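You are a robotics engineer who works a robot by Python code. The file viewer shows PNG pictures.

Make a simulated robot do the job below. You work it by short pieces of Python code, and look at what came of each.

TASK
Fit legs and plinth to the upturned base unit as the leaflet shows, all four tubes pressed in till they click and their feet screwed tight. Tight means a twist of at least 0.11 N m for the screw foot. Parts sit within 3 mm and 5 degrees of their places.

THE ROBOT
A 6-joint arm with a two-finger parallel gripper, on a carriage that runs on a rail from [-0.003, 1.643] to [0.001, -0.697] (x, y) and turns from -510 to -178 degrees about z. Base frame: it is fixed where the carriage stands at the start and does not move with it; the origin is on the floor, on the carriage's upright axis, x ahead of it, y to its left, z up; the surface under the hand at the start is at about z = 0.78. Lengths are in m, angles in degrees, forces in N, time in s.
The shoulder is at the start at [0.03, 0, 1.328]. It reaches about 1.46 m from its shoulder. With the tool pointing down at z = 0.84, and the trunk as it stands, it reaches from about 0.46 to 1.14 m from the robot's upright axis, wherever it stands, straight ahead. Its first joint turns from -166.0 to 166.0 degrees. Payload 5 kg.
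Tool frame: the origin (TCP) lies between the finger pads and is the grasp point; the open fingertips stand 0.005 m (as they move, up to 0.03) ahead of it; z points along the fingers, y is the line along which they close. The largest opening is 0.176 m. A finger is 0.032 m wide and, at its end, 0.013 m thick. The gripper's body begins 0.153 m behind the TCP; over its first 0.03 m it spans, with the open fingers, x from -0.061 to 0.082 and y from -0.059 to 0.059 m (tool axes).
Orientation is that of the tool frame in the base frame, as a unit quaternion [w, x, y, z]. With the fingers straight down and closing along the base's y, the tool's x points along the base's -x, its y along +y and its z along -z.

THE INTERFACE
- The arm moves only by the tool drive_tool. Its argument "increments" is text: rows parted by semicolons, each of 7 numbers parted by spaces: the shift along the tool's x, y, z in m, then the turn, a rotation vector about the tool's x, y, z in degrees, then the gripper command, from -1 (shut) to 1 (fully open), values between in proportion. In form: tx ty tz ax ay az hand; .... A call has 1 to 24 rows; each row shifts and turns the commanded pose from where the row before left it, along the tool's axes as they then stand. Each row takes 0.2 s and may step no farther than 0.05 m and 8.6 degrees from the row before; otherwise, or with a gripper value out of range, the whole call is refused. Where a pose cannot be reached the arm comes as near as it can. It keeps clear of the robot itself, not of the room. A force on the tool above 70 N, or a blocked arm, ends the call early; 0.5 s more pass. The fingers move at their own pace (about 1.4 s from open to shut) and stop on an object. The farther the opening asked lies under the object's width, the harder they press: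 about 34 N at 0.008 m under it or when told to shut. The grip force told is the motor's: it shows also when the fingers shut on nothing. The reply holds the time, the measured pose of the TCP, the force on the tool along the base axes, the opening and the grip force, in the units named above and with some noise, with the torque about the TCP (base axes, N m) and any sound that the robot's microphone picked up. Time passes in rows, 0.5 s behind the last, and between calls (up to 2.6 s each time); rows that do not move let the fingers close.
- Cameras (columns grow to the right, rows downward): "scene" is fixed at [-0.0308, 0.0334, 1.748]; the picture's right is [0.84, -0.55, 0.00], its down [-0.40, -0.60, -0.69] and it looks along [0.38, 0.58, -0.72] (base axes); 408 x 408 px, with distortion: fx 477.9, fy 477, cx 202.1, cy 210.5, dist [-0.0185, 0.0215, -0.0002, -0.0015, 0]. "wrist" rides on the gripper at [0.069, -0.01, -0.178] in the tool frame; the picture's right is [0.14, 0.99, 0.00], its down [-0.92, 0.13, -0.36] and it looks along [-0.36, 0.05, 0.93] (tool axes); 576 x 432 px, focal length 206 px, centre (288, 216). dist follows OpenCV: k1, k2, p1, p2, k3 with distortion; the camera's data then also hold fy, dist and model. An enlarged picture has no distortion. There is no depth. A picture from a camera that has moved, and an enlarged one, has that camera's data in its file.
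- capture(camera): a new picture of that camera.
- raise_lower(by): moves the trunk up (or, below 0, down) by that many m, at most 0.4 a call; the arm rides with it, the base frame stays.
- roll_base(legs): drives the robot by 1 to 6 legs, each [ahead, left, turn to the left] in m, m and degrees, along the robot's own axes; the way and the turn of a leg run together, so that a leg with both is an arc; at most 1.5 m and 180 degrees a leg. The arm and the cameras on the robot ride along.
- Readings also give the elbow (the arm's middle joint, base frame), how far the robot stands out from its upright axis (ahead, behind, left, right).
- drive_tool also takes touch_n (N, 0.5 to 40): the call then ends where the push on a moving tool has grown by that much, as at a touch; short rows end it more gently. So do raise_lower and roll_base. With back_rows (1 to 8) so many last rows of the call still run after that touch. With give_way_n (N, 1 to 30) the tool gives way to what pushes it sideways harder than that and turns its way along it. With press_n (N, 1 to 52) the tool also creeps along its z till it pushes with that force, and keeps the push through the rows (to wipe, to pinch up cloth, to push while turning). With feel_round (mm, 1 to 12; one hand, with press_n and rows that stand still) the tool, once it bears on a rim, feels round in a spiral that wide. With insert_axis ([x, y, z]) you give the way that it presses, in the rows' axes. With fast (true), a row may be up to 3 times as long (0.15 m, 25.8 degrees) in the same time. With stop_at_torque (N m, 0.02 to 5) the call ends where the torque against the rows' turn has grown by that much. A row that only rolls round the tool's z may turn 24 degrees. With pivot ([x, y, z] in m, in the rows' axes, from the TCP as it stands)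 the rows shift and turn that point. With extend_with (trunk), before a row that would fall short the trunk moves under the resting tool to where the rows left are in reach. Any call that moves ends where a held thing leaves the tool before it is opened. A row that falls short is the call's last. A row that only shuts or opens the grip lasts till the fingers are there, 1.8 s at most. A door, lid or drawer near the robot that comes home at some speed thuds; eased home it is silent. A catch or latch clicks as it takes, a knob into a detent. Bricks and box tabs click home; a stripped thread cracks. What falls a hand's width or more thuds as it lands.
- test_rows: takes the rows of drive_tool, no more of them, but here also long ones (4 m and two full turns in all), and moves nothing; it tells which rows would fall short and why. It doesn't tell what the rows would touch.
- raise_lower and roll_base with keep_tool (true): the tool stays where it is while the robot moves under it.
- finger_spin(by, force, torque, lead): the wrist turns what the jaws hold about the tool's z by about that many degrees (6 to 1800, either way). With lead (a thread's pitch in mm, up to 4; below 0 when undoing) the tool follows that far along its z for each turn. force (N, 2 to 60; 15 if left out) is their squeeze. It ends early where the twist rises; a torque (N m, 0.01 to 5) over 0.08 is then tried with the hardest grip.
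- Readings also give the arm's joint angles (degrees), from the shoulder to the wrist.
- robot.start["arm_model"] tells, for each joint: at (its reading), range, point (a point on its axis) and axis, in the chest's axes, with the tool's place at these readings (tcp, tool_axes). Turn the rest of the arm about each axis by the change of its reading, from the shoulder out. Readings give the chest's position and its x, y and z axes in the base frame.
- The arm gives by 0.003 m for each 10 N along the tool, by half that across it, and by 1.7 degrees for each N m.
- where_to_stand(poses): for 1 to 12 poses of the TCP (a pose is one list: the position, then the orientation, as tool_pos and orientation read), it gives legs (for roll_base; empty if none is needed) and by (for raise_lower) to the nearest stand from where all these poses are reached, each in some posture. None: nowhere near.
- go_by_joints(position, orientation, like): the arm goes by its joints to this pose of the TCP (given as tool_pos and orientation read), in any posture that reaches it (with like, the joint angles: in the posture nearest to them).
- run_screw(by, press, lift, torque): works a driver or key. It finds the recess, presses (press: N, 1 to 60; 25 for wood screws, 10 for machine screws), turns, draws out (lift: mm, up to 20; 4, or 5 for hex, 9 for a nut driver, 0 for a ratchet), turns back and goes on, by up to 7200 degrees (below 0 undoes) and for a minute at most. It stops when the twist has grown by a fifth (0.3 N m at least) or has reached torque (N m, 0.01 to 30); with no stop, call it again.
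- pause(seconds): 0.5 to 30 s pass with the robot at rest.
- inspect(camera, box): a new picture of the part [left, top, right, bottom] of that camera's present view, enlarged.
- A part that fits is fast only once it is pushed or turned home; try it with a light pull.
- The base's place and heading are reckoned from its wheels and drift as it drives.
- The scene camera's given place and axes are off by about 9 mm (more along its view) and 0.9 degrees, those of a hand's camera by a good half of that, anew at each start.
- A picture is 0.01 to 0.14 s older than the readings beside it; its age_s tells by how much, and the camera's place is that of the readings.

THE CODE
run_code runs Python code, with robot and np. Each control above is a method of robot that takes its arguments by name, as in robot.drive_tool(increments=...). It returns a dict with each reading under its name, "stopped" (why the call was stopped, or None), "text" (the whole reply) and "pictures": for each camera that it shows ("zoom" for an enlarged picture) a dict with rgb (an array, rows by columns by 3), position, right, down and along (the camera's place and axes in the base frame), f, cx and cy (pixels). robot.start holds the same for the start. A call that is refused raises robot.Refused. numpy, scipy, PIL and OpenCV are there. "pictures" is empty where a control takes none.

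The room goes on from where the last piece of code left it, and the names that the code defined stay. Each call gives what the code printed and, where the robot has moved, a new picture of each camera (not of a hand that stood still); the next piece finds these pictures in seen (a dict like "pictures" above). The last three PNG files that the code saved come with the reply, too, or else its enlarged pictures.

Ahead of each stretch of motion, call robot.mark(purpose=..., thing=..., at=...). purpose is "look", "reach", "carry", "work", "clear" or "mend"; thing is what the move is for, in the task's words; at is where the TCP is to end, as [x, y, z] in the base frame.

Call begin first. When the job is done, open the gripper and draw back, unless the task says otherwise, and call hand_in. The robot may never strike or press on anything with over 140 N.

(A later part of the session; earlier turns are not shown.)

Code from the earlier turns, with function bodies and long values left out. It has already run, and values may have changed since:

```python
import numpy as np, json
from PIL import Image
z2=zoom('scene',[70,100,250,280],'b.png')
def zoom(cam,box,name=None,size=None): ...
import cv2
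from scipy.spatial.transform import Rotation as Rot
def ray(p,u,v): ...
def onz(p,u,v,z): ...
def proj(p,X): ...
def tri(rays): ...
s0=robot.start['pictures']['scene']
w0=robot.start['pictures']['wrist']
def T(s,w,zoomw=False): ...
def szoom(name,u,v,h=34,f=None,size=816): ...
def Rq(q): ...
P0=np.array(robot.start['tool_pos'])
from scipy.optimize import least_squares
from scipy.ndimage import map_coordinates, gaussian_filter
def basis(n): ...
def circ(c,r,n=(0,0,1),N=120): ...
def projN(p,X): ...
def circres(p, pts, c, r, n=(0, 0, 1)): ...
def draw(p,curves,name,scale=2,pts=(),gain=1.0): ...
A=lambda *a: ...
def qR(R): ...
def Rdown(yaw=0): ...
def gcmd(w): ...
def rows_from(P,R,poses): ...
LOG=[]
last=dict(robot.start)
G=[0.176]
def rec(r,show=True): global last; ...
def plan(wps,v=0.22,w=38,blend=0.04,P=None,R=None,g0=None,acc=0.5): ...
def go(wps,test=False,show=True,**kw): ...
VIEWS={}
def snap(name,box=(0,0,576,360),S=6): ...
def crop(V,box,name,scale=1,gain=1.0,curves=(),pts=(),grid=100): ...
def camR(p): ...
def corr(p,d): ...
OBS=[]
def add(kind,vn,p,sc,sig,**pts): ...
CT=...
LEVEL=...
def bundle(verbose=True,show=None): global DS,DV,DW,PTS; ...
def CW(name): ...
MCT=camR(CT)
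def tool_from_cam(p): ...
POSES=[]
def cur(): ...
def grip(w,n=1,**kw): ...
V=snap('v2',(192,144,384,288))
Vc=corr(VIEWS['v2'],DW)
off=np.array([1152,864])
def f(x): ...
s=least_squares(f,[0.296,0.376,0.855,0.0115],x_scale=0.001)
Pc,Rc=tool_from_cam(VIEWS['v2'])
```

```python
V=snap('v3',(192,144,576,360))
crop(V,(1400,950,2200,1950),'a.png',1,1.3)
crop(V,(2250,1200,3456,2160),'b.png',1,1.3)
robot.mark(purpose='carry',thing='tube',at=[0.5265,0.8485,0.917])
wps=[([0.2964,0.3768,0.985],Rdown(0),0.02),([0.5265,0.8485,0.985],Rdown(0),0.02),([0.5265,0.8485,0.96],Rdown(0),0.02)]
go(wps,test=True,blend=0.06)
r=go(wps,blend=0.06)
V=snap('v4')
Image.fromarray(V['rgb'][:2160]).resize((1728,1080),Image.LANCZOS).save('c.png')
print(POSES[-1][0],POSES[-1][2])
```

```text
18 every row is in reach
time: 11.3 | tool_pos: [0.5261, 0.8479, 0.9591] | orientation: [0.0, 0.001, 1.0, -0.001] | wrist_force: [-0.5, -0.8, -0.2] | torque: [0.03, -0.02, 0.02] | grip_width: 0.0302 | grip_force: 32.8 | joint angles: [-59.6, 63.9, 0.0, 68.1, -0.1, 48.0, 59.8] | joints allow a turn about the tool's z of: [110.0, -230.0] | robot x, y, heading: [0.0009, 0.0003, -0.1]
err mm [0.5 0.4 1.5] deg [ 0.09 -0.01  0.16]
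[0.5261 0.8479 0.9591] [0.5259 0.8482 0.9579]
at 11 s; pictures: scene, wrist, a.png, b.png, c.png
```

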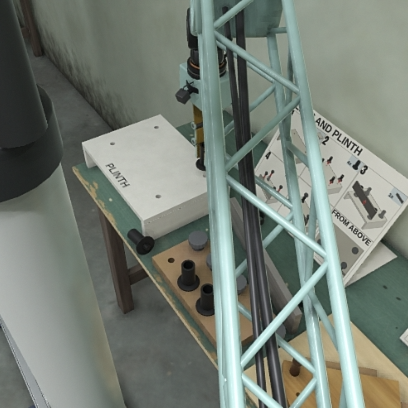

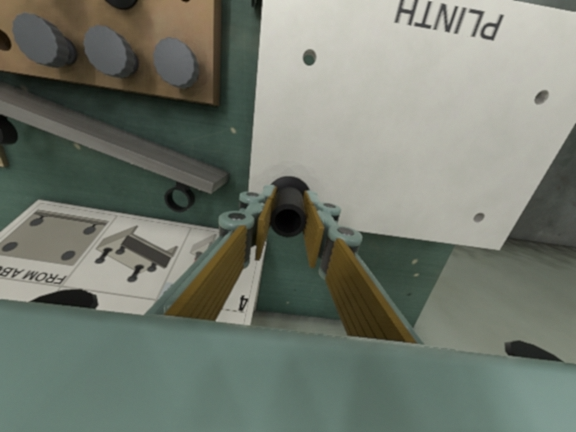

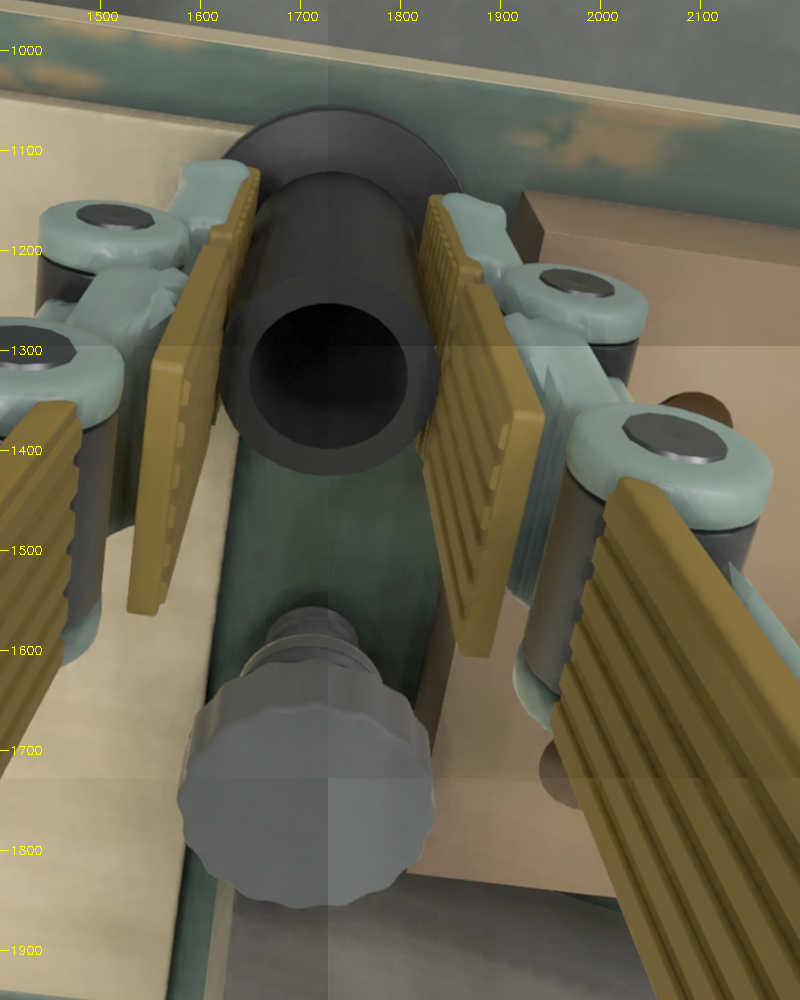

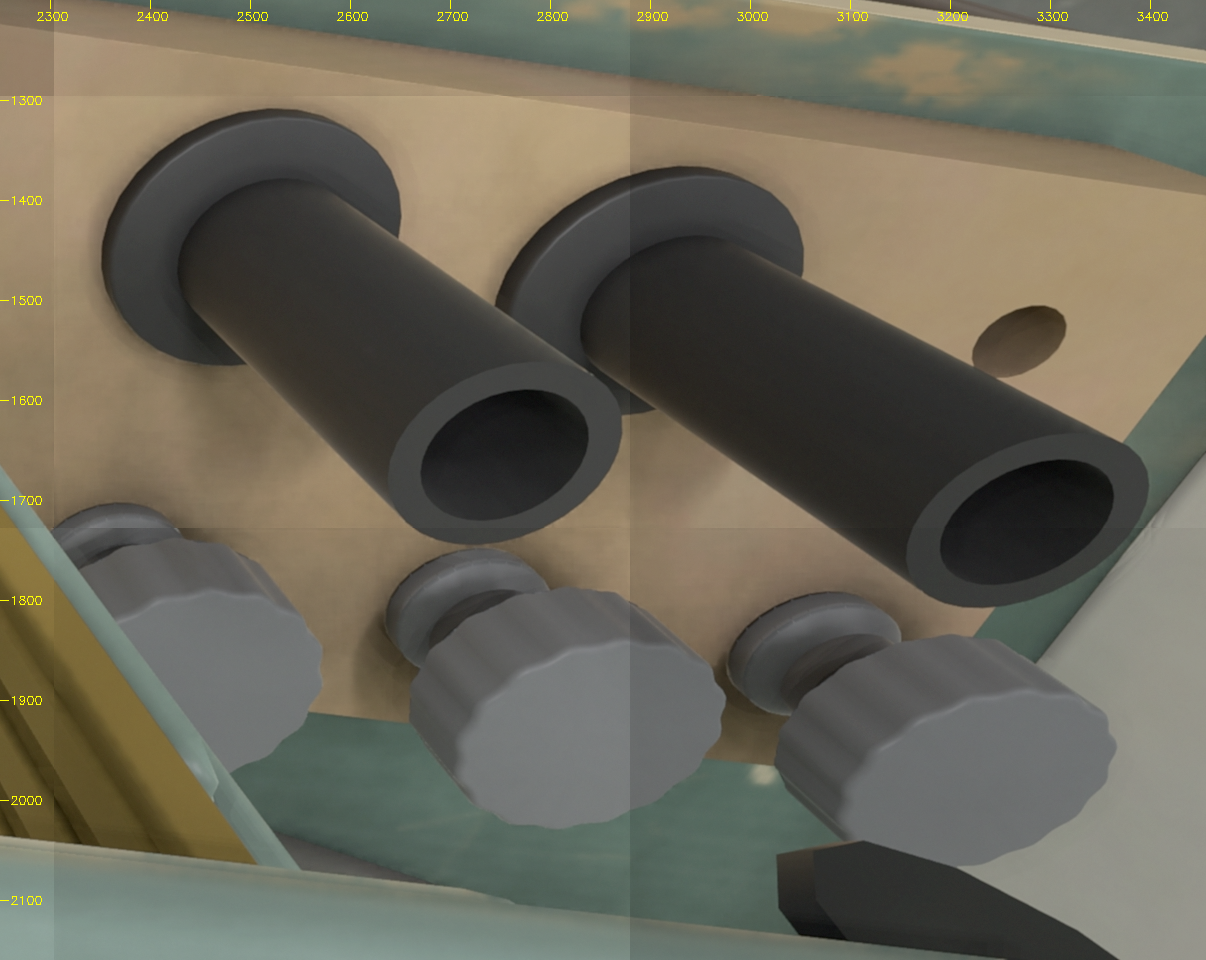

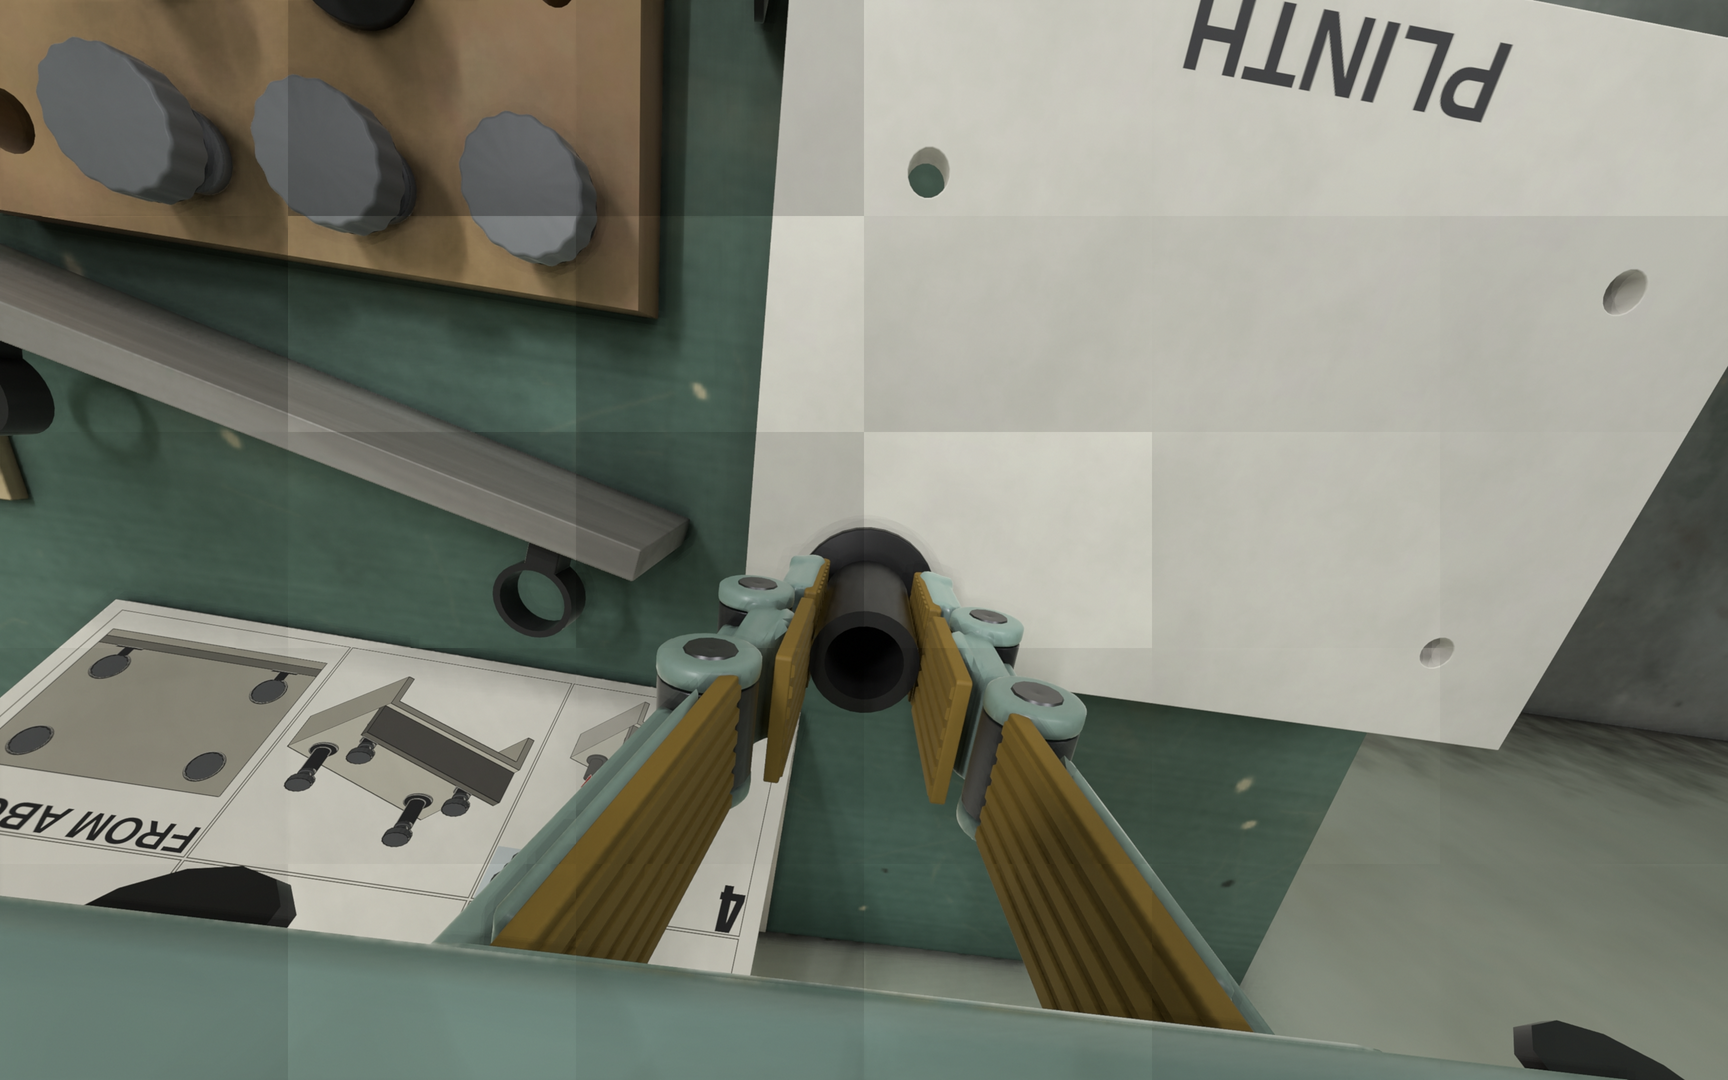

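```python
def gray(p):
    if '_g' not in p: p['_g']=cv2.GaussianBlur(p['rgb'].astype(np.float32),(0,0),0.8)
    return p['_g']
def edgepts(p,C,c,search,sign=0,minq=0.3):
    E=projN(p,C); cc=projN(p,c)[0]; t=np.roll(E,-1,0)-np.roll(E,1,0); n=np.c_[t[:,1],-t[:,0]]; n/=np.linalg.norm(n,axis=1)[:,None]
    n*=np.sign(((E-cc)*n).sum(1))[:,None]
    s=np.arange(-search,search+.01,0.25); Q=E[:,None]+s[None,:,None]*n[:,None]
    l,t_=np.floor(Q.reshape(-1,2).min(0)).astype(int)-6; r_,b_=np.ceil(Q.reshape(-1,2).max(0)).astype(int)+6; l=max(l,0);t_=max(t_,0)
    g=cv2.GaussianBlur(p['rgb'][t_:b_,l:r_].astype(np.float32),(0,0),0.8)
    I=np.stack([map_coordinates(g[...,k],[Q[...,1]-0.5-t_,Q[...,0]-0.5-l],order=1,mode='nearest') for k in range(3)],-1)
    D=np.gradient(I,axis=1); D=np.linalg.norm(D,axis=2) if sign==0 else sign*D.sum(2)
    from scipy.ndimage import gaussian_filter1d
    D=gaussian_filter1d(D,2,axis=1); i=D.argmax(1); q=D.max(1)
    ok=(q>minq*np.median(q))&(i>0)&(i<len(s)-1)
    return Q[np.arange(len(E)),i],ok
def fitc(p,uv,z,r,search=6,sign=0,fixr=False,ang=None,n=(0,0,1),it=3):
    c=onz(p,uv[0],uv[1],z); N=90
    for k in range(it):
        pts,ok=edgepts(p,circ(c,r,n,N),c,search if k==0 else max(2,search/2),sign)
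        if ang is not None: ok&=ang(np.arange(N)*360/N)
        W=np.array([onz(p,u,v,z)[:2] for u,v in pts[ok]])
        sc=np.linalg.norm(c-p['position'])/p['f']
        s=least_squares(lambda x:(np.linalg.norm(W-x[:2],axis=1)-(r if fixr else x[2]))/sc,[c[0],c[1],r],loss='cauchy',f_scale=0.6,x_scale=0.001)
        c=np.r_[s.x[:2],z]; r=r if fixr else s.x[2]
    return projN(p,c)[0],c,r,np.median(np.abs(s.fun))
def addc(kind,vn,p,sig,z,r,search,sign=0,**pts):
    q=corr(p,DW if kind=='w' else DS)
    for n,uv in pts.items():
        e,c,rr,m=fitc(q,uv,z,r,search,sign); print(vn,n,uv,np.round(e,1),c,round(rr,4),round(m,2))
        OBS[:]=[o for o in OBS if not(o[1]==vn and o[3]==n and (kind=='w' or o[2] is p or o[2] is s0))]
        OBS.append((kind,vn,p,n,e[0],e[1],sig))
V4=VIEWS['v4'];V3=VIEWS['v3'];V1=VIEWS['v1']
addc('w','v4',V4,1,0.865,0.008,8,h4=(1857,344),h1=(3249,584),h2=(2873,1304))
addc('s','s',z2,0.4,0.865,0.008,2.5,h1=(96.5,99),h2=(196,62),h3=(306.5,172),h4=(200,218.5))
add('s','s',z2,1,0.7,c2=(205,33),c1=(27,97),c3=(362,184))
add('w','v4',V4,2,2,c2=(1498,750),sp2=(700,391),pFp=(643,546),pRp=(633,581))
addc('w','v4',V4,1.5,0.826,0.017,6,ring2=(1074,1202))
addc('w','v3',V3,1,0.872,0.0115,8,1,T2=(2755,1655),T3=(3277,1722))
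addc('w','v1',V1,1,0.872,0.0115,6,1,T2=(2358.5,1349.5),T3=(2685,1395.5))
addc('w','v3',V3,1,0.805,0.0085,6,1,thp=(3269.5,1541))
add('w','v3',V3,1,2,sp2=(3013,1974),tcFm=(1945,1182),tcBm=(1807,1823))
add('w','v3',V3,1,4,F1=(1706,1753))
bundle()
print(DV)
q=CW('v4')
for n in ('h1','h2','h3','h4'):
    o=[o for o in OBS if o[1]=='s' and o[3]==n][0]; print(n,onz(corr(o[2],DS),o[4],o[5],PTS['h4'][2]))
Pc,Rc=tool_from_cam(V4); q=corr(V4,DW)
for zt_ in (-0.0135,-0.015):
    e,c,rr,m=fitc(q,(1728,1326),Pc[2]-zt_,0.0115,8,1);print('held',e,c,rr,m,Rc.T@(c-Pc))
```

```text
v4 h4 (1857, 344) [1857.4  345.4] [0.3779 0.8493 0.865 ] 0.0076 0.17
v4 h1 (3249, 584) [3249.6  584.7] [0.3775 1.12   0.865 ] 0.0076 0.31
v4 h2 (2873, 1304) [2873.6 1305.4] [0.5277 1.1196 0.865 ] 0.0075 0.21
s h1 (96.5, 99) [96.6 99.1] [0.376  1.1169 0.865 ] 0.0071 0.02
s h2 (196, 62) [196.1  62.1] [0.5254 1.1164 0.865 ] 0.0071 0.01
s h3 (306.5, 172) [306.6 171.9] [0.5265 0.8475 0.865 ] 0.0072 0.01
s h4 (200, 218.5) [200.1 218.6] [0.377  0.8478 0.865 ] 0.0073 0.01
v4 ring2 (1074, 1202) [1076.9 1204. ] [0.5796 0.6809 0.826 ] 0.0173 0.68
v3 T2 (2755, 1655) [2754.  1656.6] [0.3193 0.5287 0.872 ] 0.0114 0.2
v3 T3 (3277, 1722) [3276.  1723.7] [0.319  0.6085 0.872 ] 0.0114 0.2
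v1 T2 (2358.5, 1349.5) [2358.7 1349.3] [0.3181 0.5281 0.872 ] 0.0113 0.01
v1 T3 (2685, 1395.5) [2685.  1396.5] [0.318  0.6078 0.872 ] 0.0113 0.01
v3 thp (3269.5, 1541) [3269.1 1542.1] [0.3188 0.6898 0.805 ] 0.0084 0.18
DW [ 0.6232  3.1663 -0.5463] [-0.0804 -0.2107 -0.6051] sd [0.3567 0.5775 1.2356] [0.0902 0.0704 0.0622]
DS [-0.0128  4.2306  2.578 ] [ 0.3488  0.3775 -0.0916]
fing [0.0154 0.0288 0.0051] rms 0.6816800027749442
outliers [('v0', 'ring2', array([0.1, 4. ])), ('v4', 'pFp', array([-0.9,  3.1]))]
F1 [0.3953 0.3868 0.8312] [0.7 0.5 1.5]
T1 [0.2968 0.3766 0.8545] [0.8 0.5 2.1]
T2 [0.3186 0.5285 0.8718] [0.6 0.7 1.5]
T3 [0.3184 0.6084 0.8718] [0.6 0.8 1.4]
arc1 [ 0.4772 -0.0842  0.7862] [1.1 1.6 1.9]
arc2 [ 0.4511 -0.1235  0.7871] [1.  1.6 1.8]
arcC [ 0.4949 -0.083   0.7855] [1.1 1.5 1.9]
b3 [0.5727 0.7949 0.7749] [0.9 1.  1.5]
c2 [0.5744 1.1789 0.861 ] [3.1 8.  6.6]
c4 [0.3034 0.7941 0.8647] [0.7 0.9 1.4]
h1 [0.3772 1.1211 0.8634] [0.8 1.5 1.8]
h2 [0.5289 1.1235 0.8609] [1.2 3.1 3.2]
h4 [0.3779 0.8491 0.8647] [0.6 0.6 1.4]
matA [0.5793 0.3641 0.7823] [0.9 0.7 1.7]
matB [ 0.5807 -0.0374  0.7823] [1.2 1.2 1.7]
pFm [0.4432 0.3767 0.8585] [0.7 0.6 1.4]
pFp [0.5347 0.7452 0.8583] [0.8 0.7 1.4]
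pRm [0.4579 0.3732 0.8583] [0.7 0.5 1.4]
pRp [0.5501 0.7413 0.8583] [0.7 0.6 1.4]
ring1 [0.5139 0.4155 0.8254] [0.8 0.5 1.5]
ring2 [0.5803 0.6797 0.8252] [0.7 0.7 1.4]
sp1 [ 0.5228 -0.0691  0.7749] [1.1 1.2 1.5]
sp2 [0.4649 0.7471 0.7748] [0.7 0.7 1.4]
tcBm [0.4336 0.4139 0.8051] [0.7 0.5 1.5]
tcFm [0.2839 0.4139 0.8052] [0.6 0.5 1.5]
tcFp [0.2831 0.7237 0.8051] [0.7 0.9 1.5]
thL [0.3984 0.4488 0.8051] [0.7 0.6 1.5]
thm [0.3192 0.4487 0.805 ] [0.7 0.7 1.5]
thp [0.3181 0.689  0.8052] [0.6 0.8 1.5]
{'v0': array([-0.    ,  0.0001, -0.    , -0.    ,  0.0001,  0.0005]), 'v1': array([ 0.0001,  0.0002,  0.0001, -0.0005,  0.0006, -0.0005]), 'v3': array([ 0.    , -0.0005,  0.    ,  0.0006, -0.0001, -0.0001]), 'v4': array([-0.0001,  0.    , -0.0001, -0.    , -0.0008, -0.0002])}
h1 [0.3766 1.1194 0.8647]
h2 [0.5265 1.1192 0.8647]
h3 [0.5275 0.8493 0.8647]
h4 [0.3777 0.8492 0.8647]
held [1728.3981 1327.5538] [0.5288 0.8484 0.9714] 0.011525471088690339 0.2423347440593451 [-0.0029  0.0002 -0.0135]
held [1728.3901 1327.5506] [0.5282 0.8483 0.9729] 0.011422378560257667 0.2418298011588117 [-0.0023  0.0001 -0.015 ]
at 11 s; pictures: none, as the robot has not moved
```

```python
LEVEL[2]=['c4','h4','h1','h2','c2']; bundle(show=['h1','h2','h4','c4'])
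HOLE=dict(h4=np.array([0.378,0.8492,0.8647]),h3=np.array([0.5278,0.8491,0.8647]),h1=np.array([0.3774,1.1197,0.8647]),h2=np.array([0.5276,1.1196,0.8647]))
q=corr(V4,DW); c=np.array([0.5285,0.8484,0.9721])
tube=lambda c,n=np.array([0,0,1.]):[circ(c,0.016,n),circ(c,0.0115,n),circ(c-n*0.062,0.016,n),circ(c-n*0.062,0.027,n),circ(c-n*0.066,0.027,n),circ(c-n*0.079,0.0056,n)]
crop(q,(1500,1000,1950,1480),'a.png',2,1.5,curves=tube(c))
p=szoom('h3a',203,160,34)
draw(corr(p,DS),tube(c)+[circ(HOLE['h3'],0.0075)],'b.png',2,gain=1.3)
```

```text
DW [ 0.5643  3.1464 -0.5547] [-0.0868 -0.1955 -0.6083] sd [0.3533 0.576  1.2366] [0.0894 0.0693 0.0622]
DS [-0.4079  5.3506  2.6134] [ 0.4094  0.4033 -0.0805]
fing [0.0154 0.0288 0.0051] rms 0.6937261284142592
outliers [('v0', 'ring2', array([0.1, 4.1])), ('v4', 'pFp', array([-0.9,  3.5]))]
c4 [0.3036 0.7942 0.8648] [0.7 0.9 1.4]
h1 [0.3773 1.1198 0.8647] [0.8 1.1 1.4]
h2 [0.5277 1.1197 0.8647] [0.9 1.1 1.5]
h4 [0.378  0.849  0.8648] [0.6 0.5 1.4]
at 11 s; pictures: a.png, b.png
```

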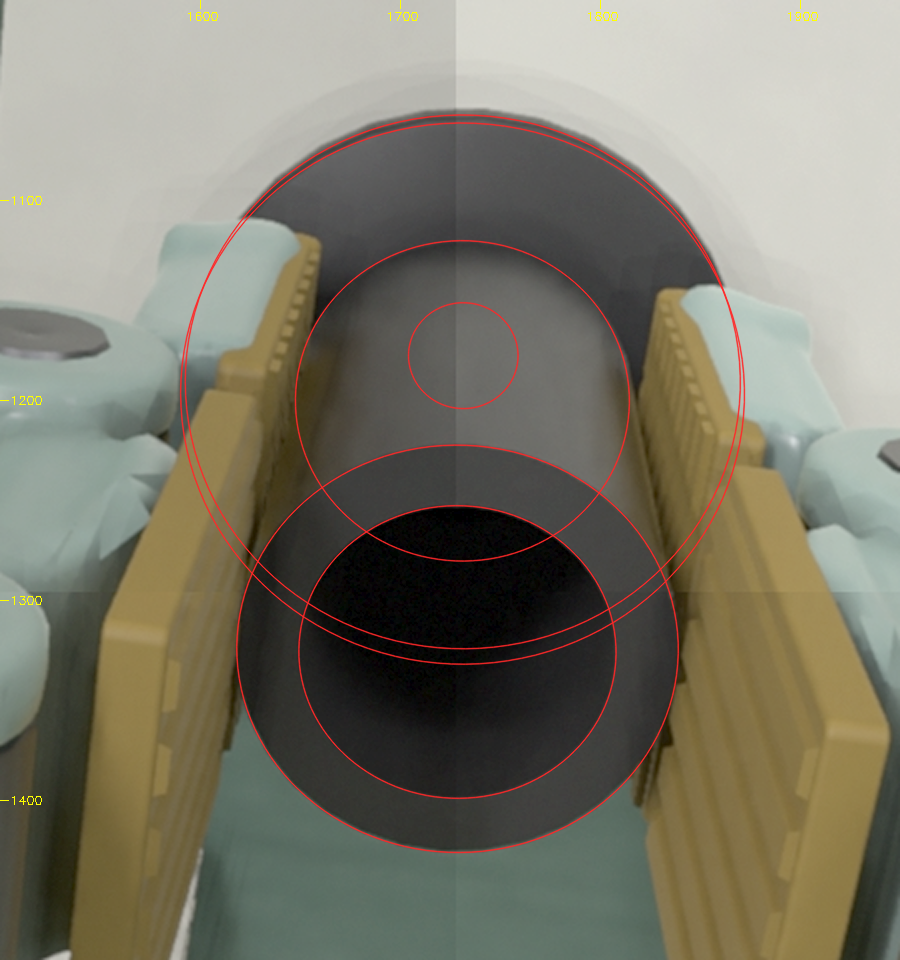

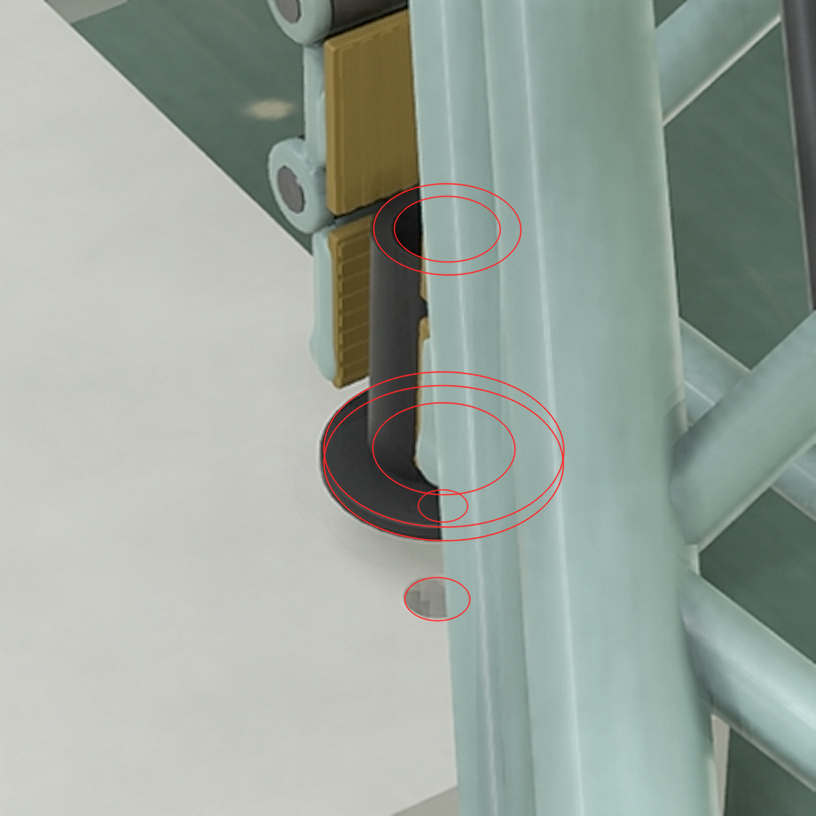

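```python
P,R=cur()
r=go([(P+[-0.0002,0.0007,-0.027],Rdown(0),0.02)],v=0.06)
def still(n,w=None): return '; '.join(['0 0 0 0 0 0 %.4f'%gcmd(G[0] if w is None else w)]*n)
robot.mark(purpose='work',thing='tube',at=[0.5258,0.8488,0.917])
r=rec(robot.drive_tool(increments=still(8),press_n=35,feel_round=4))
```

```text
time: 12.3 | tool_pos: [0.5268, 0.8486, 0.932] | orientation: [0.001, -0.004, 1.0, 0.0] | wrist_force: [0.6, -0.9, -1.1] | torque: [0.05, 0.01, -0.04] | grip_width: 0.0302 | grip_force: 33.3 | joint angles: [-59.7, 65.6, 0.0, 67.8, -0.1, 46.6, 59.3] | joints allow a turn about the tool's z of: [110.0, -230.0] | robot x, y, heading: [0.0009, 0.0003, -0.1]
err mm [-0.4  0.5 -0.6] deg [ 0.03  0.11 -0.41]
time: 15.5 | tool_pos: [0.5259, 0.8486, 0.9166] | orientation: [0.005, -0.003, 1.0, -0.006] | wrist_force: [-1.3, -3.9, 0.9] | mean force: [0.65, -0.92, 7.45] | torque: [-0.05, -0.03, 0.03] | grip_width: 0.0302 | grip_force: 33.1 | joint angles: [-59.9, 66.8, 0.0, 67.0, -1.1, 46.5, 60.3] | joints allow a turn about the tool's z of: [110.0, -230.0] | the tool went since the first touch: [0.0002, 0.0006, -0.001] | robot x, y, heading: [0.0009, 0.0003, -0.1] | heard: snap | stopped in row 8: it sank and bears again, or is held from two sides; the commanded pose is now the measured one
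at 16 s; pictures: scene, wrist
```

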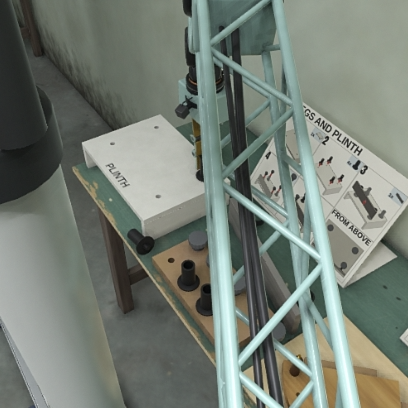

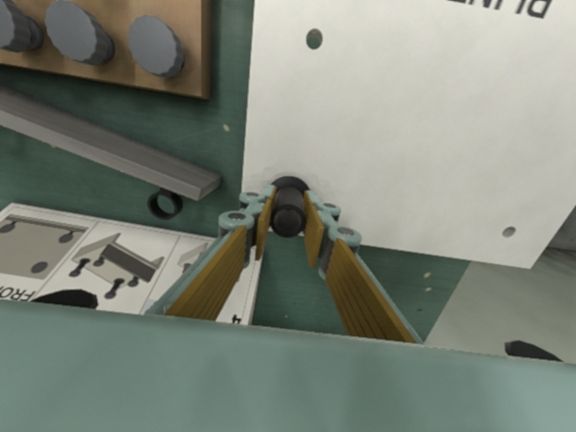

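```python
def pull(d=0.002,axis=(0,0,1)):
    P,R=cur(); v=R.T@np.array(axis,float)*d
    return rec(robot.drive_tool(increments='%.5f %.5f %.5f 0 0 0 %.4f; '%(*v,gcmd(G[0]))+still(3)))
r=pull(0.002)
cur();print(POSES[-1][0],POSES[-1][2])
V=snap('v5',(192,144,384,288))
q=corr(V,DW)
e,c,rr,m=fitc(q,(1728,1326),0.9307,0.0115,8,1);print('held',e,c,rr,m)
```

```text
time: 16.4 | tool_pos: [0.526, 0.8486, 0.9166] | orientation: [0.005, -0.003, 1.0, -0.006] | wrist_force: [-1.2, -3.6, -0.5] | mean force: [-1.19, -3.66, -1.45] | torque: [0.01, 0.01, 0.02] | grip_width: 0.0302 | grip_force: 33.8 | joint angles: [-59.9, 66.8, 0.0, 67.0, -1.1, 46.5, 60.3] | joints allow a turn about the tool's z of: [110.0, -230.0] | robot x, y, heading: [0.0009, 0.0003, -0.1]
[0.526  0.8486 0.9166] [0.5276 0.8493 0.9159]
held [1724.9128 1329.108 ] [0.5301 0.8491 0.9307] 0.01094750474192193 0.9039885096458447
at 16 s; pictures: scene, wrist, 131_zoom.png, 132_zoom.png, 133_zoom.png
```

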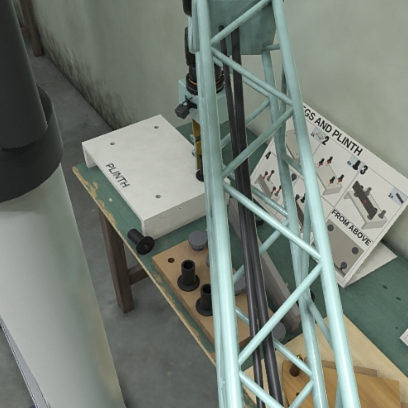

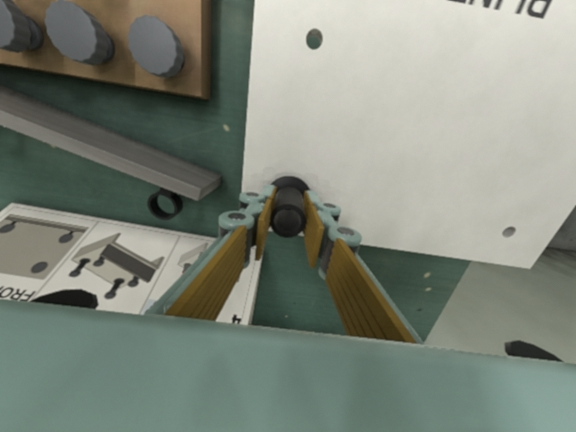

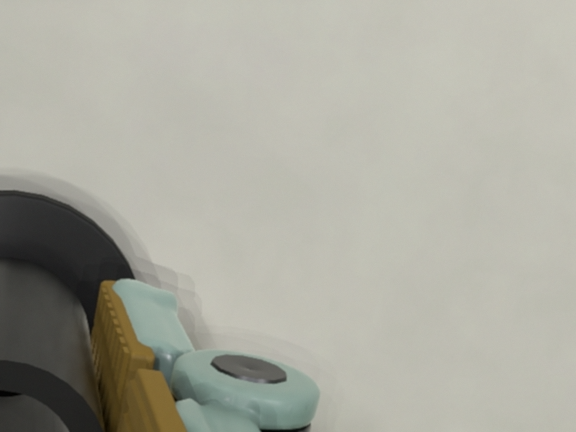

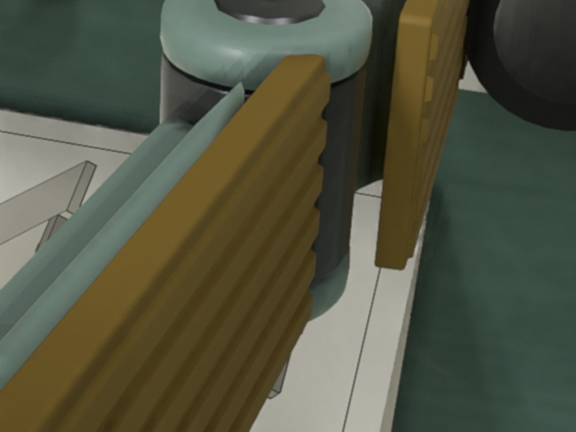

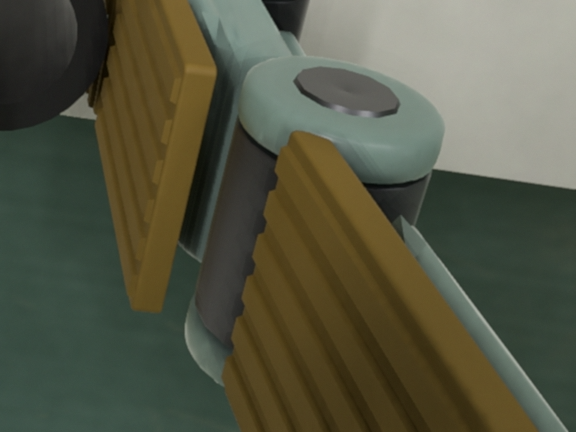

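```python
rp=LOG[-2]; CMD=[np.array(rp['tool_pos'])+[0,0,0.002],Rq(rp['orientation'])]
def drive(poses,show=True,**kw):
    r=rec(robot.drive_tool(increments=rows_from(CMD[0],CMD[1],poses),**kw),show)
    if r['stopped'] or 'press_n' in kw or 'give_way_n' in kw or 'measured one' in r['text']: CMD[:]=[np.array(r['tool_pos']),Rq(r['orientation'])]
    else: CMD[:]=[np.array(poses[-1][0]),poses[-1][1]]
    return r
def go(wps,test=False,show=True,pre=None,post=None,**kw):
    pk={k:kw.pop(k) for k in ('v','w','blend','acc') if k in kw}
    poses=plan(wps,P=CMD[0],R=CMD[1],g0=pre if pre is not None else G[0],**pk)
    if pre is not None: poses=[(CMD[0],CMD[1],gcmd(pre))]+poses
    if post is not None: poses=poses+[(poses[-1][0],poses[-1][1],gcmd(post))]
    if test:
        st=int(np.ceil(len(poses)/24)); sub=poses[::-1][::st][::-1]
        print(len(poses),'rows:',robot.test_rows(increments=rows_from(CMD[0],CMD[1],sub))['text']); return
    for i in range(0,len(poses),24):
        r=drive(poses[i:i+24],show,**kw)
        if r['stopped']: print('STOPPED',r['stopped']); break
    G[0]=wps[-1][2] if post is None else post
    P,R=cur(); e=P-np.array(wps[-1][0]); print('off target mm',np.round(e*1000,1),'deg',np.round(np.degrees(Rot.from_matrix(R@wps[-1][1].T).as_rotvec()),2))
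    return r
def pull(d=0.004,axis=(0,0,1)):
    p=CMD[0]+np.array(axis,float)*d
    return drive([(p,CMD[1],gcmd(G[0]))]*4)
r=pull(0.002)
if r['mean force'][2]<-3:
    robot.mark(purpose='clear',thing='tube',at=[0.526,0.8486,0.98])
    T2=np.array([0.3186,0.5285,0.8718])
    wps=[([0.526,0.8486,1.0],Rdown(0),0.052),([T2[0],T2[1],0.97],Rdown(0),0.052),([T2[0],T2[1],0.856],Rdown(0),0.05)]
    go(wps,test=True,pre=0.052,blend=0.045)
```

```text
time: 17.3 | tool_pos: [0.526, 0.8486, 0.9166] | orientation: [0.005, -0.003, 1.0, -0.006] | wrist_force: [-0.5, -3.1, -5.6] | mean force: [-0.01, -2.85, -5.36] | torque: [-0.04, -0.08, -0.02] | grip_width: 0.0302 | grip_force: 33.4 | joint angles: [-59.9, 66.8, 0.0, 67.0, -1.1, 46.5, 60.3] | joints allow a turn about the tool's z of: [110.0, -230.0] | robot x, y, heading: [0.0009, 0.0003, -0.1]
17 rows: every row is in reach
at 17 s; pictures: scene, wrist
```

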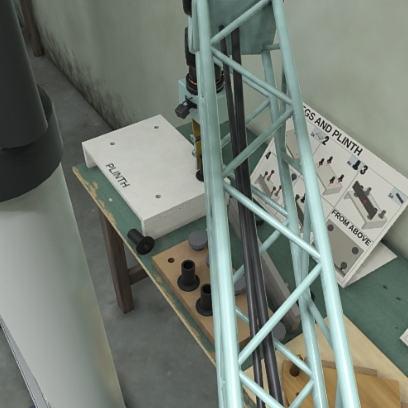

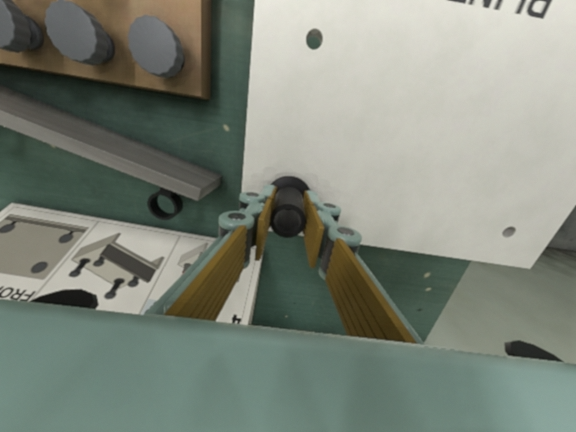

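```python
robot.mark(purpose='clear',thing='tube',at=[0.526,0.8486,0.975])
r=go([([0.526,0.8486,0.975],Rdown(0),0.052)],pre=0.052,show=False)
robot.mark(purpose='reach',thing='tube',at=[T2[0],T2[1],0.856])
r=go([([T2[0],T2[1],0.97],Rdown(0),0.052),([T2[0],T2[1],0.856],Rdown(0),0.05)],blend=0.05)
def held(name,ztool,r0=0.0115,fn='a.png',uv=None,draw_=True):
    V=snap(name,(192,144,384,288)); q=corr(V,DW); Pc,Rc=tool_from_cam(V)
    c0=Pc+Rc@[0,0,ztool]
    if uv is None: uv=projN(q,c0)[0]
    e,c,rr,m=fitc(q,uv,c0[2],r0,16,1); e,c,rr,m=fitc(q,e,c0[2],rr,4,1)
    print('top',c,'r',round(rr,5),'res',round(m,2),'in tool',Rc.T@(c-Pc),'Pc',Pc)
    if draw_: crop(q,(1450,1000,2000,1550),fn,1.5,1.5,curves=tube(c))
    return c
c=held('v6',-0.016)
```

```text
off target mm [ 2.   1.  -1.8] deg [-0.03 -0.05 -0.17]
time: 23.0 | tool_pos: [0.321, 0.5281, 0.8535] | orientation: [0.0, 0.001, 1.0, 0.0] | wrist_force: [0.5, 0.1, 0.1] | torque: [-0.04, -0.02, 0.03] | grip_width: 0.0512 | grip_force: 0.0 | joint angles: [-61.2, 55.6, 0.0, 124.8, -0.9, -0.6, 62.3] | joints allow a turn about the tool's z of: [270.0, -360.0] | robot x, y, heading: [0.0009, 0.0003, -0.1]
off target mm [ 2.   0.4 -2.5] deg [ 0.06 -0.04 -0.14]
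top [0.3204 0.5292 0.8694] r 0.01153 res 0.02 in tool [-0.0001 -0.0006 -0.016 ] Pc [0.3203 0.5298 0.8534]
at 23 s; pictures: scene, wrist, a.png
```

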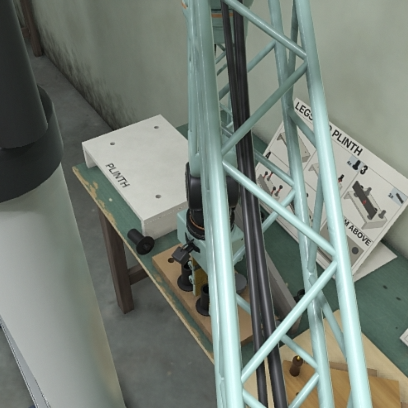

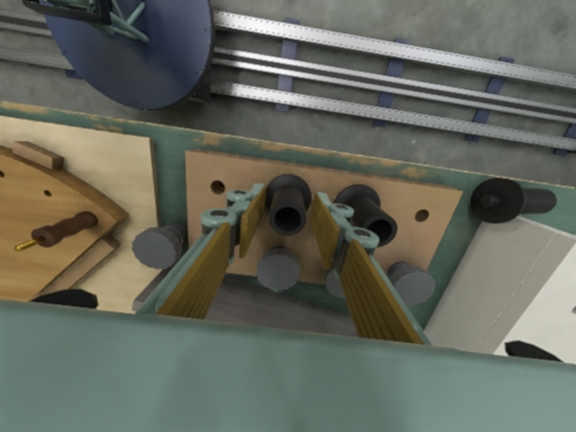

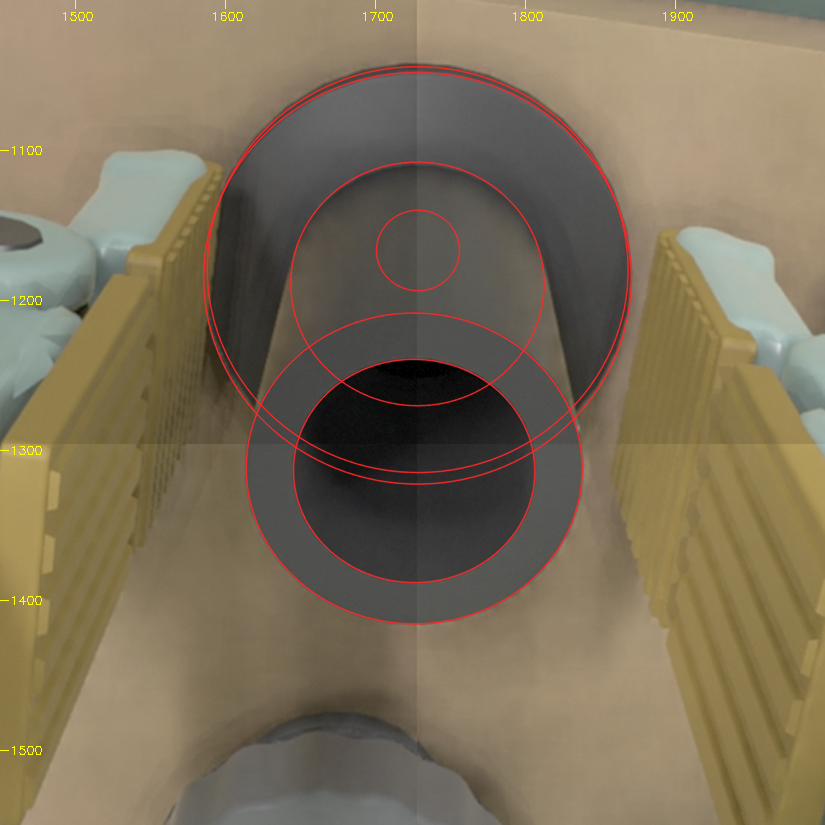

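```python
CMD[0]=CMD[0]+np.array([0.002,0.0007,-0.002])
V=snap('v6b',(96,144,576,360)); DV.pop('v6b',None)
crop(V,(2700,950,3456,1550),'a.png',1.5,1.6)
crop(V,(700,1000,2700,1900),'b.png',0.8,1.2)
r=grip(0.02)
robot.mark(purpose='carry',thing='tube',at=[0.5276,1.1196,0.915])
r=go([([0.3206,0.5292,0.97],Rdown(0),0.02)],show=False)
r=rec(robot.roll_base(legs=[[0,0.16,0]]))
print(r['text']); print(cur())
```

```text
time: 23.8 | tool_pos: [0.3212, 0.5282, 0.8534] | orientation: [0.0, 0.001, 1.0, 0.0] | wrist_force: [-0.3, -0.4, -0.3] | mean force: [-0.19, 0.1, 0.24] | torque: [-0.01, 0.01, -0.01] | grip_width: 0.0306 | grip_force: 32.5 | joint angles: [-61.2, 55.6, 0.0, 124.8, -0.9, -0.5, 62.3] | joints allow a turn about the tool's z of: [270.0, -360.0] | robot x, y, heading: [0.0009, 0.0003, -0.1]
off target mm [-0.4  0.3 -0.2] deg [ 0.08 -0.03 -0.11]
time: 26.9 | tool_pos: [0.3202, 0.6889, 0.9697] | orientation: [0.001, 0.001, 1.0, 0.003] | wrist_force: [0.0, -0.8, -1.3] | torque: [0.05, -0.03, -0.02] | grip_width: 0.0306 | grip_force: 32.4 | joint angles: [-61.2, 44.3, 0.0, 127.0, 0.3, 8.5, 61.0] | robot x, y, heading: [-0.0002, 0.1635, 0.1]
time: 26.9
tool_pos: [0.3202, 0.6889, 0.9697]
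orientation: [0.001, 0.001, 1.0, 0.003]
wrist_force: [0.0, -0.8, -1.3]
torque: [0.05, -0.03, -0.02]
grip_width: 0.0306
grip_force: 32.4
joint angles: [-61.2, 44.3, 0.0, 127.0, 0.3, 8.5, 61.0]
elbow: [0.2644, 0.5821, 1.7616]
trunk travel left (down, up): [-0.295, 0.055]
robot x, y, heading: [-0.0002, 0.1635, 0.1]
stands out: [0.384, 0.247, 1.713, 1.087]
chest position: [-0.0002, 0.1597, 1.3272]
chest axes: [[1.0, 0.0, 0.0], [0.0, 1.0, 0.0], [0.0, 0.0, 1.0]]
(array([0.321 , 0.6893, 0.9693]), array([[-1.    ,  0.0028,  0.0018],
       [ 0.0028,  1.    ,  0.0052],
       [-0.0018,  0.0052, -1.    ]]))
at 27 s; pictures: scene, wrist, a.png, b.png
```

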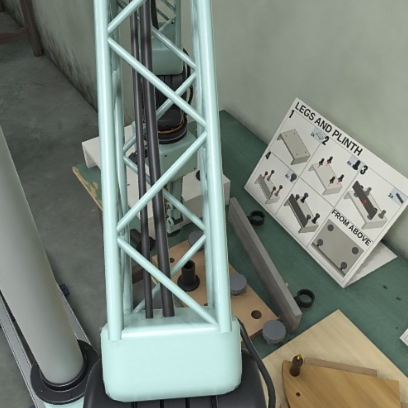

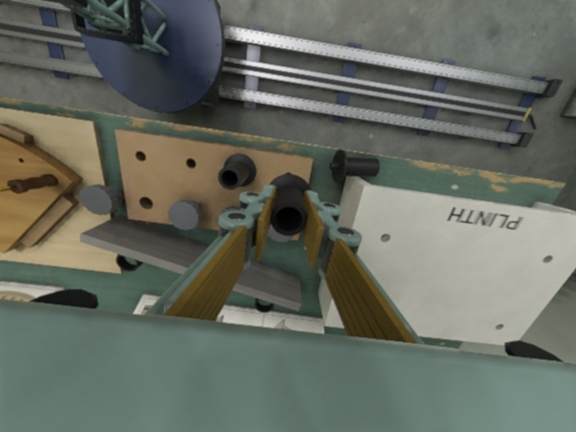

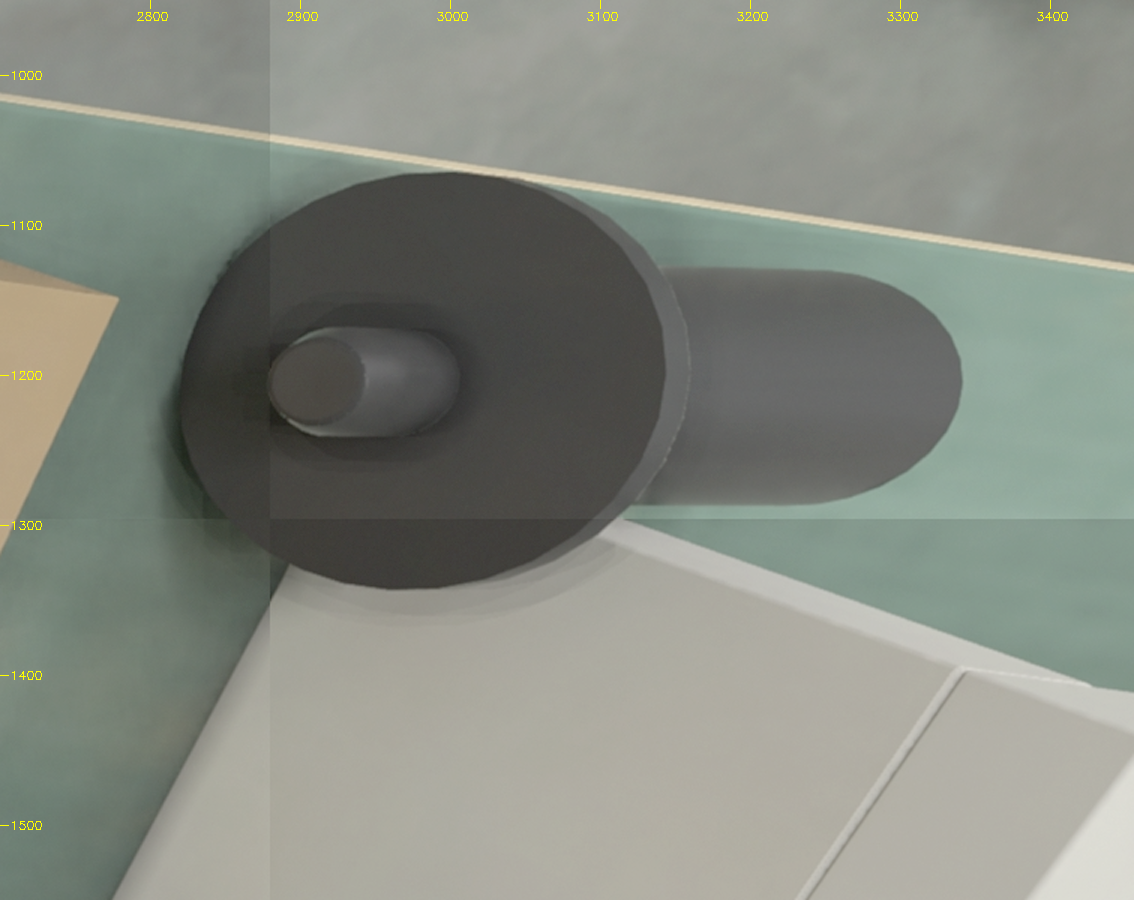

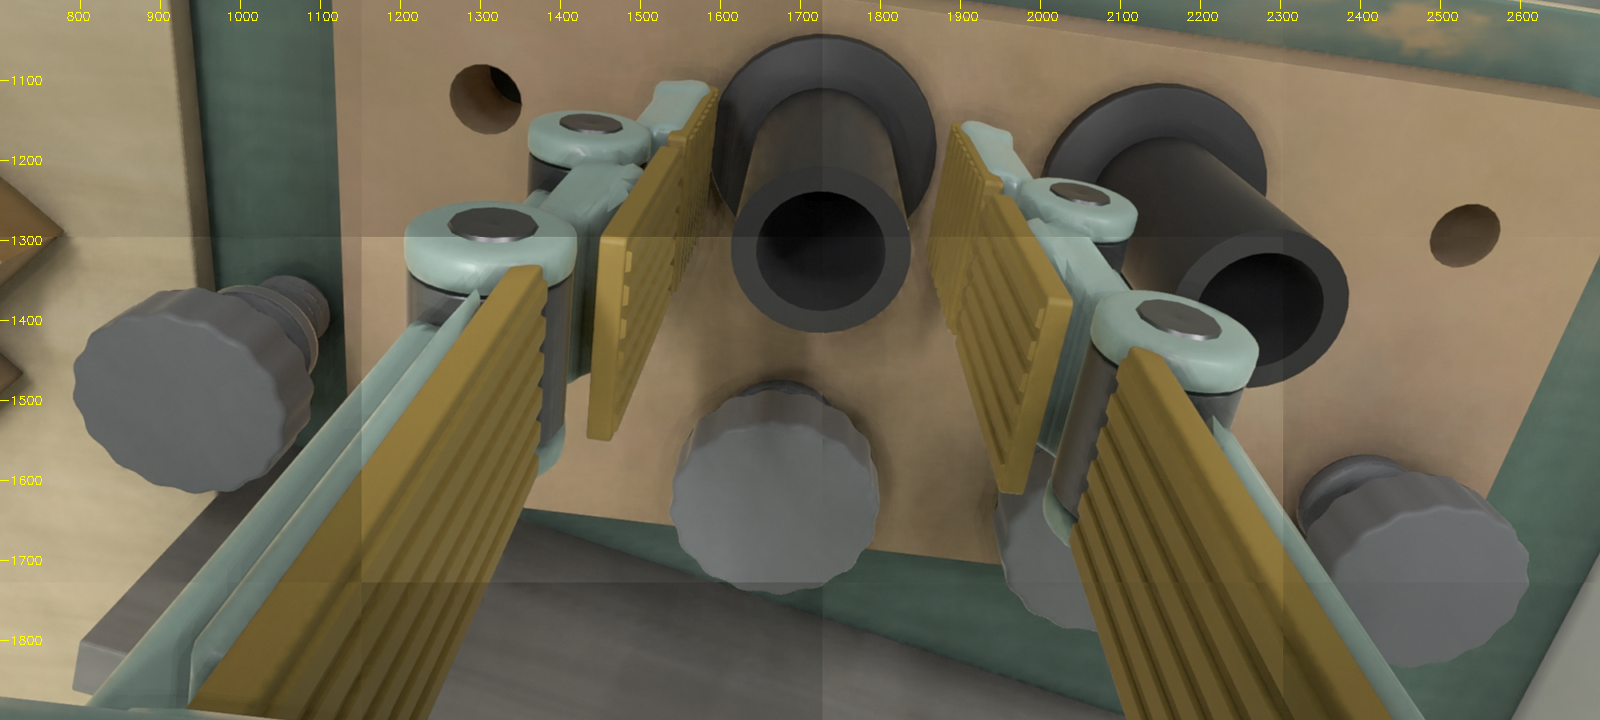

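```python
V=snap('v7'); q=corr(V,DW)
known=dict(h4=(HOLE['h4'],0.0075,0),h1=(HOLE['h1'],0.0075,0),h2=(HOLE['h2'],0.0075,0),thm=(PTS['thm'],0.0085,1),thL=(PTS['thL'],0.0115,1),T3=(PTS['T3'],0.0115,1),ring1=(PTS['ring1'],0.017,0))
for n,(X,r0,sg) in known.items():
    uv=projN(q,X)[0]; e,c,rr,m=fitc(q,uv,X[2],r0,14,sg); e,c,rr,m=fitc(q,e,X[2],rr,4,sg); print(n,np.round(e-uv,1),np.round((c-X)*1e3,1),round(rr,4),round(m,2))
print(POSES[-1][0],POSES[-1][2])
crop(q,(1900,820,2400,1200),'a.png',2.2,1.7)
crop(q,(400,650,3456,2100),'b.png',0.5,1.2,pts=[k[0] for k in known.values()]+[PTS[n] for n in('c4','tcFp','tcFm','F1','pRm','pRp')])
```

```text
h4 [-2.3  6.6] [1.9 0.  0. ] 0.0075 0.25
h1 [-8.1  5.2] [ 1.8 -1.1  0. ] 0.0074 0.21
h2 [-5.6  1.9] [ 1.  -1.3  0. ] 0.0073 0.25
thm [2.8 7.1] [1.8 0.5 0. ] 0.0084 0.02
thL [4.  8.3] [2.4 0.9 0. ] 0.0118 0.1
T3 [ 4.6 10.4] [2.2 1.1 0. ] 0.0113 0.0
ring1 [-3.3  6.1] [ 2.5 -1.3  0. ] 0.0186 0.24
[0.3202 0.6889 0.9697] [0.3218 0.6897 0.9689]
at 27 s; pictures: a.png, b.png
```

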